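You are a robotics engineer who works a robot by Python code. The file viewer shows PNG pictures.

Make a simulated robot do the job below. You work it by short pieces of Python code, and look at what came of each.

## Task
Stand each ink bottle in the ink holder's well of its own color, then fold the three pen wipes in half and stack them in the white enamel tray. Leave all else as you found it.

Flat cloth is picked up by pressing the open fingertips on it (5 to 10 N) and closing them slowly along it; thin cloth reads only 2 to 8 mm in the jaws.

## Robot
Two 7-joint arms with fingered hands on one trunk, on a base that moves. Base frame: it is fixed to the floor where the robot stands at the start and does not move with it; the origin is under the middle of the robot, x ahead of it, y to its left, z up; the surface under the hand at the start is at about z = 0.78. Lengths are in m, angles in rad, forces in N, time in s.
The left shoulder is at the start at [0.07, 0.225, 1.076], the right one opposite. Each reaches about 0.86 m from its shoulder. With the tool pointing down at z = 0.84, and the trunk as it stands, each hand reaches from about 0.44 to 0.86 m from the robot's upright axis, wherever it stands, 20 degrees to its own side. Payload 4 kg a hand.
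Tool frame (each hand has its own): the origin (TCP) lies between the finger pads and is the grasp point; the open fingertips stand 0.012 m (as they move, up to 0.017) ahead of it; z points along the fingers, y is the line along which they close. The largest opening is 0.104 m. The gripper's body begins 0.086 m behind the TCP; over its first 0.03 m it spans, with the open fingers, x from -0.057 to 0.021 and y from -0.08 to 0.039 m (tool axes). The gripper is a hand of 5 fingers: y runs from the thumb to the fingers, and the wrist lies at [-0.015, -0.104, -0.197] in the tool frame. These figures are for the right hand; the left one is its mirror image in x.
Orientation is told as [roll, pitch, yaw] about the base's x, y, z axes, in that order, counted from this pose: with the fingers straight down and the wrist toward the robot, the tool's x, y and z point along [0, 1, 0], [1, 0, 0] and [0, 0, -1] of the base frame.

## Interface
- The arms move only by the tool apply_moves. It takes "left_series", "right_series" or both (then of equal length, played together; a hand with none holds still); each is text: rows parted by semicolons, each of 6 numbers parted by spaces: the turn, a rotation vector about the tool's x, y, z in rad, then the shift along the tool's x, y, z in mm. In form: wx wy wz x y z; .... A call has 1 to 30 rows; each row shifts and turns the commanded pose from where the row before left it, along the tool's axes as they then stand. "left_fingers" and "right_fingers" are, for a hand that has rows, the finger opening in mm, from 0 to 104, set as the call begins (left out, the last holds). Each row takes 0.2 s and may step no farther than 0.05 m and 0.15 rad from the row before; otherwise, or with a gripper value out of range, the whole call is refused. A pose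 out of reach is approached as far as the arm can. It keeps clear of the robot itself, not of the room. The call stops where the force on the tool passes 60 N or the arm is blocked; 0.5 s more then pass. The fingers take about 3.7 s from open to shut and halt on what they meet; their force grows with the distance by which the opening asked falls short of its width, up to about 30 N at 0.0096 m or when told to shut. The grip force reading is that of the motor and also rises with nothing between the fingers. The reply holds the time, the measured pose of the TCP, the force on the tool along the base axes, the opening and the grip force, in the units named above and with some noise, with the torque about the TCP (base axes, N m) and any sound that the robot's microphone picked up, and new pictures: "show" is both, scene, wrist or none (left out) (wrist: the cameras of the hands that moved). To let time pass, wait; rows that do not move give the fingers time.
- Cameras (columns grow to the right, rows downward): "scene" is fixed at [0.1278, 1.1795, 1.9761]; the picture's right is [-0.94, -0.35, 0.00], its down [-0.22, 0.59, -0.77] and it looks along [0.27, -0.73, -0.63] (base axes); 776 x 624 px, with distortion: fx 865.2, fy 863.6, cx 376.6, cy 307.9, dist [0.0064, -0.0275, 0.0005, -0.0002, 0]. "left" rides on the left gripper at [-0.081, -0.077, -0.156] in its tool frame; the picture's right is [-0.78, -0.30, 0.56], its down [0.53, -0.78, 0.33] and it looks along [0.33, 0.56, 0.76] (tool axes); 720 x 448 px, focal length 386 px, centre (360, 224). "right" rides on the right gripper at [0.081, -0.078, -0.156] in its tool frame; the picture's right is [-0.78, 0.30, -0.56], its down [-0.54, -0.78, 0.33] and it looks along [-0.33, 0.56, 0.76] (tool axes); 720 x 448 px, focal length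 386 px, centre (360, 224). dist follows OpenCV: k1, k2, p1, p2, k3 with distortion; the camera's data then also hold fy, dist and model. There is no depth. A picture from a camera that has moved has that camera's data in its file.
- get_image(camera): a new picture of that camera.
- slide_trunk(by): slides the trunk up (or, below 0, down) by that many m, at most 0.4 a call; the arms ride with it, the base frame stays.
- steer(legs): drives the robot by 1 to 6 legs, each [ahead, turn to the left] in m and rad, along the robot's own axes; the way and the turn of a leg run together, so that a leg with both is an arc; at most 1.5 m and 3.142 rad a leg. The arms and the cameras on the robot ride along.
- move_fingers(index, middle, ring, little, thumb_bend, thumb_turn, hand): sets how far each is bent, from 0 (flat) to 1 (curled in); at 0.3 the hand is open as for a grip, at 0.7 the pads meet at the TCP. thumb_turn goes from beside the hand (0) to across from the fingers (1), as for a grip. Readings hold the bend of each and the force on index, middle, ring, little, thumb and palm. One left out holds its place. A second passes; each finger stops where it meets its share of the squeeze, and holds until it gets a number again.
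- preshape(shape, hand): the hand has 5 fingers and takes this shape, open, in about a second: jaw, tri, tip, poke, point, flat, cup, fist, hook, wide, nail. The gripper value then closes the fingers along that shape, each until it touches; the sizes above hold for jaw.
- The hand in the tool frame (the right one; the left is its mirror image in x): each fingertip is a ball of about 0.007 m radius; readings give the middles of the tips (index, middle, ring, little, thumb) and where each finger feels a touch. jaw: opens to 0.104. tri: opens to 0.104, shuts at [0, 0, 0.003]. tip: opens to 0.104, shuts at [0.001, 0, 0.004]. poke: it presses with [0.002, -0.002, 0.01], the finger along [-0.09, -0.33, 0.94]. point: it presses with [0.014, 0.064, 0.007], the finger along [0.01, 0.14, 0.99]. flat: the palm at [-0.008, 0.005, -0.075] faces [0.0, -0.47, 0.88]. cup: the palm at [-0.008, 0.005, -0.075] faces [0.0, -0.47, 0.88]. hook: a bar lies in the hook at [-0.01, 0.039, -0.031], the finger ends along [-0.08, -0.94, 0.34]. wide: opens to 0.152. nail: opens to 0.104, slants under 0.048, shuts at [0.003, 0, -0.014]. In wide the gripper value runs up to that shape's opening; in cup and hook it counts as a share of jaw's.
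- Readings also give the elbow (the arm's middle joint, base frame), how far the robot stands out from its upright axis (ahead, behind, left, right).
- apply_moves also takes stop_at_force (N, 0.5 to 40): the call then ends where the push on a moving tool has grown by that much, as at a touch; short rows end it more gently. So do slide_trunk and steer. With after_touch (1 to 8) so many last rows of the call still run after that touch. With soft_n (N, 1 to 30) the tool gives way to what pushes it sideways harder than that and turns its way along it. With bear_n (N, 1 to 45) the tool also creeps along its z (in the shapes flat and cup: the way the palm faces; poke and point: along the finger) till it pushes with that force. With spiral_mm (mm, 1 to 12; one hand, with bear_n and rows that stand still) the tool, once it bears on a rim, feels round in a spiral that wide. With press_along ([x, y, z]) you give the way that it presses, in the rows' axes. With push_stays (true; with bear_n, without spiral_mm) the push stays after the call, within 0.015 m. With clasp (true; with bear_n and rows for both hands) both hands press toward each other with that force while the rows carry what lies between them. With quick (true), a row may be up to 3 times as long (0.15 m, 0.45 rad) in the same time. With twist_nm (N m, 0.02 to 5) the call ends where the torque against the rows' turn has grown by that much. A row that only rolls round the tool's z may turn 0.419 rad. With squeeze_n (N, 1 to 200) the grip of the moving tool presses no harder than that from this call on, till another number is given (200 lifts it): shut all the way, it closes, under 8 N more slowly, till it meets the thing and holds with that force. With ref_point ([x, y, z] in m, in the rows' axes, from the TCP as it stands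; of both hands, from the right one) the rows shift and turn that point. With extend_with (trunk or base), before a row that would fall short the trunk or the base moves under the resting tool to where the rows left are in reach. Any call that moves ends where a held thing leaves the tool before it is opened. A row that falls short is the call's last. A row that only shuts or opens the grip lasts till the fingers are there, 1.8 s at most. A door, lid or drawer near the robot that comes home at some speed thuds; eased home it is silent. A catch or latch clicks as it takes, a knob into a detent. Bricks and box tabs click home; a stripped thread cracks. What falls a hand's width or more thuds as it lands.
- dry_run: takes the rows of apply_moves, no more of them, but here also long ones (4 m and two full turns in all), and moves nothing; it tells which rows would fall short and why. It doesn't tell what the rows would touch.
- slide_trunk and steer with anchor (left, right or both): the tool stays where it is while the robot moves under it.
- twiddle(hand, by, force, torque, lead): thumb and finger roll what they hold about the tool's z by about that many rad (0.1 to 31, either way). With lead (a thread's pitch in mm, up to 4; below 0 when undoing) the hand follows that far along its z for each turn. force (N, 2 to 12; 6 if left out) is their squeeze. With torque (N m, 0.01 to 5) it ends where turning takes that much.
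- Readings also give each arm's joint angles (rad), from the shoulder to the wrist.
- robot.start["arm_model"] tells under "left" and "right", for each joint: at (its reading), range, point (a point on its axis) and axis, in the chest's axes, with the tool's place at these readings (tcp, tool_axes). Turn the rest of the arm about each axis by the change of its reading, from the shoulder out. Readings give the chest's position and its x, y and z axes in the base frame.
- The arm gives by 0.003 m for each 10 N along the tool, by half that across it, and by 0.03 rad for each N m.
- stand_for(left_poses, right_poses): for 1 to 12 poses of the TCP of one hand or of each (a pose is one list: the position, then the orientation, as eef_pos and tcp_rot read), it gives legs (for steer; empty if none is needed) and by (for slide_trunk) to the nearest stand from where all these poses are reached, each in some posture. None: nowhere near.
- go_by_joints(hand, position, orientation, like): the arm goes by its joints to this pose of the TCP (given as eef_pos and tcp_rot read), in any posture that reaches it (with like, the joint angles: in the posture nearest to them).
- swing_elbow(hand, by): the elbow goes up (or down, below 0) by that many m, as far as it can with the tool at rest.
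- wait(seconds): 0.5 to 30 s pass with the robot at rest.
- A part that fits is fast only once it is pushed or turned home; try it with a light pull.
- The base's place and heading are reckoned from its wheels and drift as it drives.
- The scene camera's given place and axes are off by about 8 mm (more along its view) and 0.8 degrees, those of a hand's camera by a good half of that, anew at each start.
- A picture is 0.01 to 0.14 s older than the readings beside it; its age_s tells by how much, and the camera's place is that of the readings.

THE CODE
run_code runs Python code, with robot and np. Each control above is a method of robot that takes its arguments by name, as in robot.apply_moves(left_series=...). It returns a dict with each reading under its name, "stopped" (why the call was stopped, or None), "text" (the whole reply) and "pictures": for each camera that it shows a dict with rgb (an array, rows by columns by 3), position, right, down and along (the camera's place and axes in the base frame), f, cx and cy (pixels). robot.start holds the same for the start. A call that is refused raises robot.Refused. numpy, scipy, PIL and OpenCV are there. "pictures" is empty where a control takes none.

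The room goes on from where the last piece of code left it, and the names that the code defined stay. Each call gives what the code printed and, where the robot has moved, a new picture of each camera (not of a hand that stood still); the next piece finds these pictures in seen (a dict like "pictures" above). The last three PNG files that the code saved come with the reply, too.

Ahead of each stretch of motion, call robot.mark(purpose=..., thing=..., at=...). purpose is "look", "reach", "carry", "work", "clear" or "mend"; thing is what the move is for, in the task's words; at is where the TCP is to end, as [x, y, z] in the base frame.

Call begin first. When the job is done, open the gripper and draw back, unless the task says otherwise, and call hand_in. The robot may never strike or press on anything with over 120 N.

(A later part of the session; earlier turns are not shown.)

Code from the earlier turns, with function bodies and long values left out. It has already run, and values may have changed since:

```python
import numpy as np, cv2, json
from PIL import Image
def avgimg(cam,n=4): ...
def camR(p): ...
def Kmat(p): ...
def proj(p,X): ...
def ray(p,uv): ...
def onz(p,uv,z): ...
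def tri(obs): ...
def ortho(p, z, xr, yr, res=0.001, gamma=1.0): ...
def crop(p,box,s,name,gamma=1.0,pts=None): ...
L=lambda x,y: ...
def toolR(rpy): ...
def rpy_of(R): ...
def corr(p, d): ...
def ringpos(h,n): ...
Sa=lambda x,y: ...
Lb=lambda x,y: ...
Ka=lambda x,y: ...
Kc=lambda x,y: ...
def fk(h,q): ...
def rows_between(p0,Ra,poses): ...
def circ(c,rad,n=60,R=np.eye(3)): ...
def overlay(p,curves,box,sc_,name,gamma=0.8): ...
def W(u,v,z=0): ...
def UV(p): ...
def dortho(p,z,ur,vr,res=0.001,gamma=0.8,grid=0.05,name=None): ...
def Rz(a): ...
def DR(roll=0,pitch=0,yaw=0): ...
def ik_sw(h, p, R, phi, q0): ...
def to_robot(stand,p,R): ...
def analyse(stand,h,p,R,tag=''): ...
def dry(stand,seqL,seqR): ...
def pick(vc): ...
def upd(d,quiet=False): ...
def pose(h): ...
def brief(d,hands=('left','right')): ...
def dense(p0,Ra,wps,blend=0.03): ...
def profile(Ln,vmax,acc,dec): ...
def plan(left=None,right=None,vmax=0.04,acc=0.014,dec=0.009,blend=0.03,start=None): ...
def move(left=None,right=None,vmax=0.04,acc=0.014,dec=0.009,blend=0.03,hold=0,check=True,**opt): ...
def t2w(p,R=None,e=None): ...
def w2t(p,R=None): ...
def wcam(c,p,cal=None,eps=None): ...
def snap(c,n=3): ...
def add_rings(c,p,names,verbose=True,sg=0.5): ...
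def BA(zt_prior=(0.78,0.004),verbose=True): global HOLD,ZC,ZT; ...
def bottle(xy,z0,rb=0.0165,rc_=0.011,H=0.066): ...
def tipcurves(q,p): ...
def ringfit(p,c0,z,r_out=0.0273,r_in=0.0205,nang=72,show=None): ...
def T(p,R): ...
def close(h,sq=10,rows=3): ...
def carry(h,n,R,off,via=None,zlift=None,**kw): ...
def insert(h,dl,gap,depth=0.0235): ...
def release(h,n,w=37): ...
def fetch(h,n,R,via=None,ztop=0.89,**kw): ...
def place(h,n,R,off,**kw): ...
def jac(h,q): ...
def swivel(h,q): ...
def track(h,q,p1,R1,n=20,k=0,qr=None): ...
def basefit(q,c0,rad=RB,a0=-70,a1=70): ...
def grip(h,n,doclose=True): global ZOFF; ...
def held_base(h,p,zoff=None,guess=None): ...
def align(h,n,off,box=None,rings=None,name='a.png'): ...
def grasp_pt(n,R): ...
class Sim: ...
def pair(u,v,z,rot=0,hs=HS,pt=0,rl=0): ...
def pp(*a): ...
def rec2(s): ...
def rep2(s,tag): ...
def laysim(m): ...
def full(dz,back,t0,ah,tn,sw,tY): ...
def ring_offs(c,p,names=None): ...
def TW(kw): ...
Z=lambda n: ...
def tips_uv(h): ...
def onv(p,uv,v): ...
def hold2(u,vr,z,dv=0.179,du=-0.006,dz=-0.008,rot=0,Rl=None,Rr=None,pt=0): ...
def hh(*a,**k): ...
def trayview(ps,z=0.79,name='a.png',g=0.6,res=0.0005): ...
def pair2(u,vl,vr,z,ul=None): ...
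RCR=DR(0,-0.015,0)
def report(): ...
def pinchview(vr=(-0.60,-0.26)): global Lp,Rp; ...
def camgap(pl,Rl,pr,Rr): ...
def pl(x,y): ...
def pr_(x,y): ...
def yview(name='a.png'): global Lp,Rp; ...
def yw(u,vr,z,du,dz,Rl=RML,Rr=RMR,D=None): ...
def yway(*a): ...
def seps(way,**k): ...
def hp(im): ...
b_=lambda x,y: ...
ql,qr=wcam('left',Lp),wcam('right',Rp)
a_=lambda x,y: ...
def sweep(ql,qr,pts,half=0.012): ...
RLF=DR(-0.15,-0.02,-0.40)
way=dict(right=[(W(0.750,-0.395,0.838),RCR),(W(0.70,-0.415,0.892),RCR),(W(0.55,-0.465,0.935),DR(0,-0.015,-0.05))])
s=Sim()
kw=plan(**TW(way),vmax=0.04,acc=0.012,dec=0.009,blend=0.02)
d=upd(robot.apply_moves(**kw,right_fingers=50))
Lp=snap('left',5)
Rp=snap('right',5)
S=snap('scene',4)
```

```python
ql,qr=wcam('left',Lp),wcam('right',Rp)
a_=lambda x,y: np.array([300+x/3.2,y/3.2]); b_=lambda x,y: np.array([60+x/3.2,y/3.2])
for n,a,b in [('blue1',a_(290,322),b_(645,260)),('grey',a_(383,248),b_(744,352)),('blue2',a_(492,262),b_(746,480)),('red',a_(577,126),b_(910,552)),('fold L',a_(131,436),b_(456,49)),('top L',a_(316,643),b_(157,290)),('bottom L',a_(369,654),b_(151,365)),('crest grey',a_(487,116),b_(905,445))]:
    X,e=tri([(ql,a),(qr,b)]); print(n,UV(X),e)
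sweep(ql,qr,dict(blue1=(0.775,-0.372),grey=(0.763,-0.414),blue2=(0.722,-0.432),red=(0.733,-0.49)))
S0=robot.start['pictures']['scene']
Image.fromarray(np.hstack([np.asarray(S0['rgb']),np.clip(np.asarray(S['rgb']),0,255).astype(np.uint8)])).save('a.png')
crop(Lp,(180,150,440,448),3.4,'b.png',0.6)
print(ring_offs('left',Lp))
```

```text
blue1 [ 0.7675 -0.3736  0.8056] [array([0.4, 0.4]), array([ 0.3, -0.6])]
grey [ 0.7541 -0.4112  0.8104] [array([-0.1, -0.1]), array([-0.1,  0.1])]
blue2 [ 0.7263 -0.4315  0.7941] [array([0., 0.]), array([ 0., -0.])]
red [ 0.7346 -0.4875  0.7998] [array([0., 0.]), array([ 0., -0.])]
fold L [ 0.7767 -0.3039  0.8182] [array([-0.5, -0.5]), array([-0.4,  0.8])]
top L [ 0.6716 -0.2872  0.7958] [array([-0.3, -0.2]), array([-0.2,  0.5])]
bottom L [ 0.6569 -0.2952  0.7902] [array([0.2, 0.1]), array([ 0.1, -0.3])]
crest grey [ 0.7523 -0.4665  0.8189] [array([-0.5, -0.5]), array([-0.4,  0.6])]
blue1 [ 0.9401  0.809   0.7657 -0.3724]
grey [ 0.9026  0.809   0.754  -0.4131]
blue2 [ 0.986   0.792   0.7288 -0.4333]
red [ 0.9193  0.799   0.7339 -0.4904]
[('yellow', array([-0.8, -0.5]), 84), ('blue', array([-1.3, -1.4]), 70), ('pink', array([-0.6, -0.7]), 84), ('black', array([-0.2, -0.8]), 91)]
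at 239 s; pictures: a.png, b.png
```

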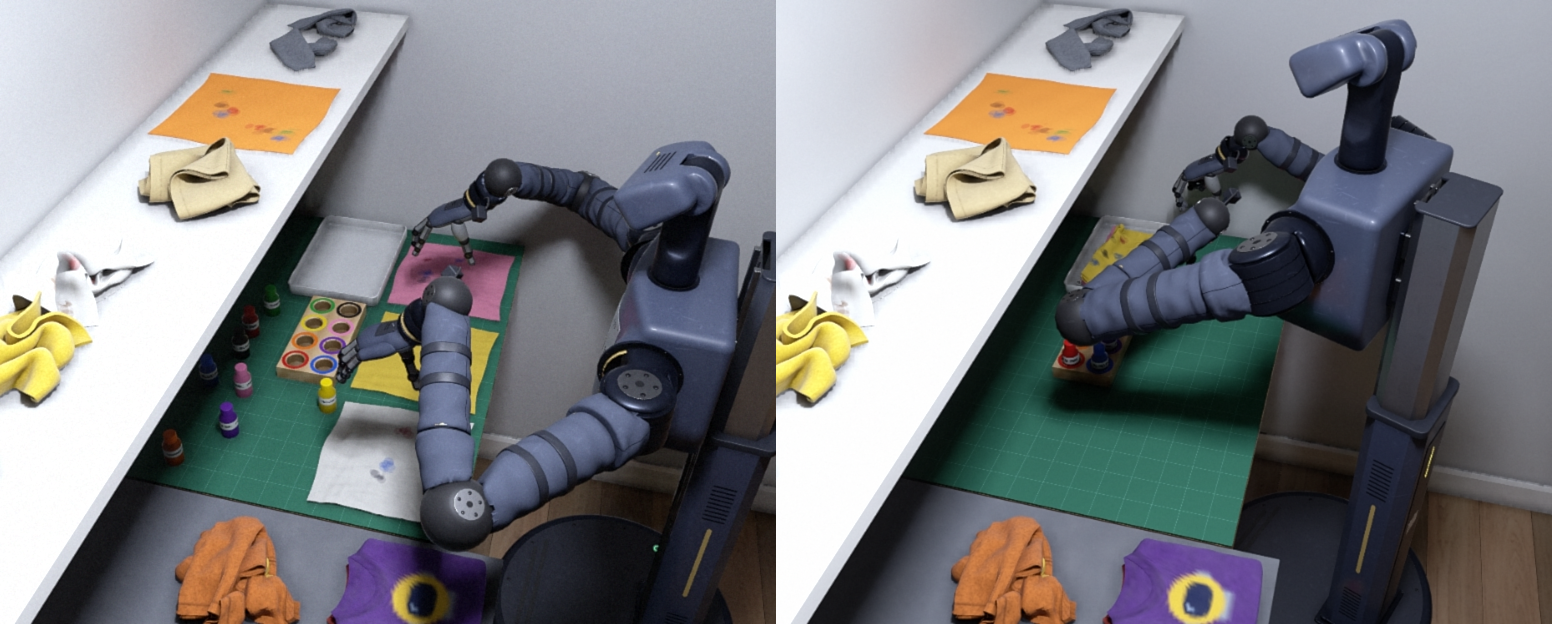

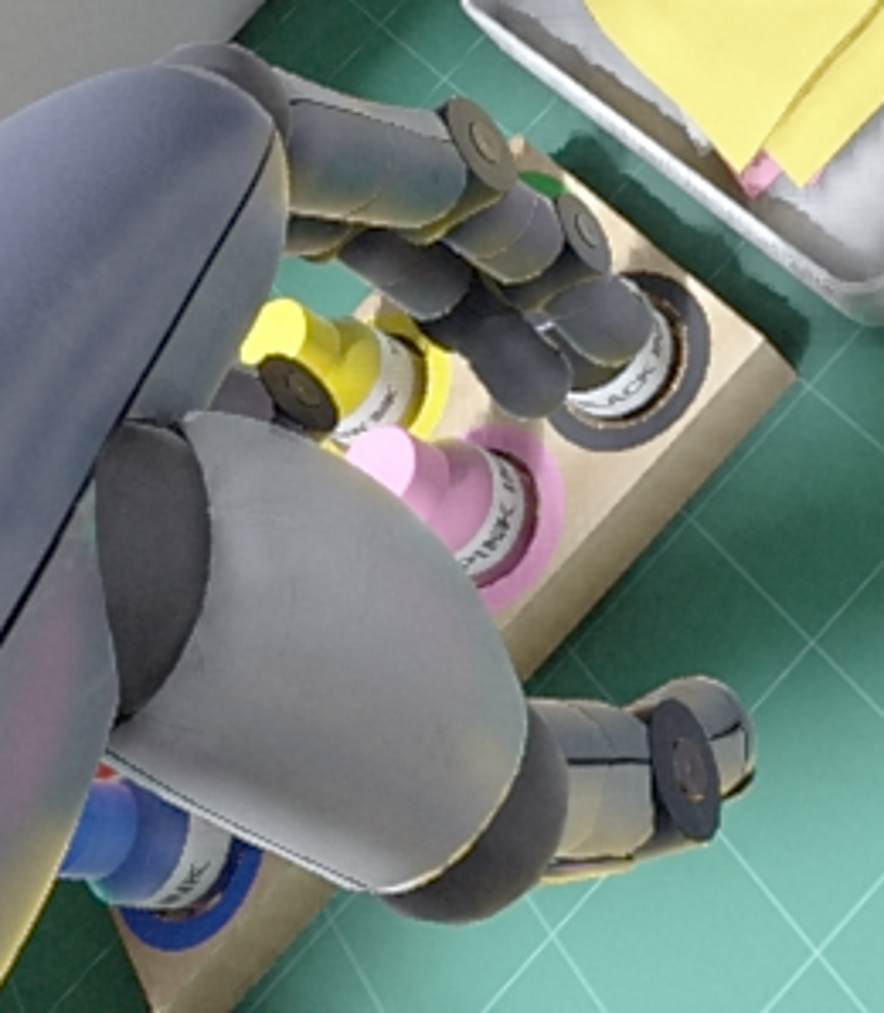

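Request:
hand_in()

```text
Handed in.
```

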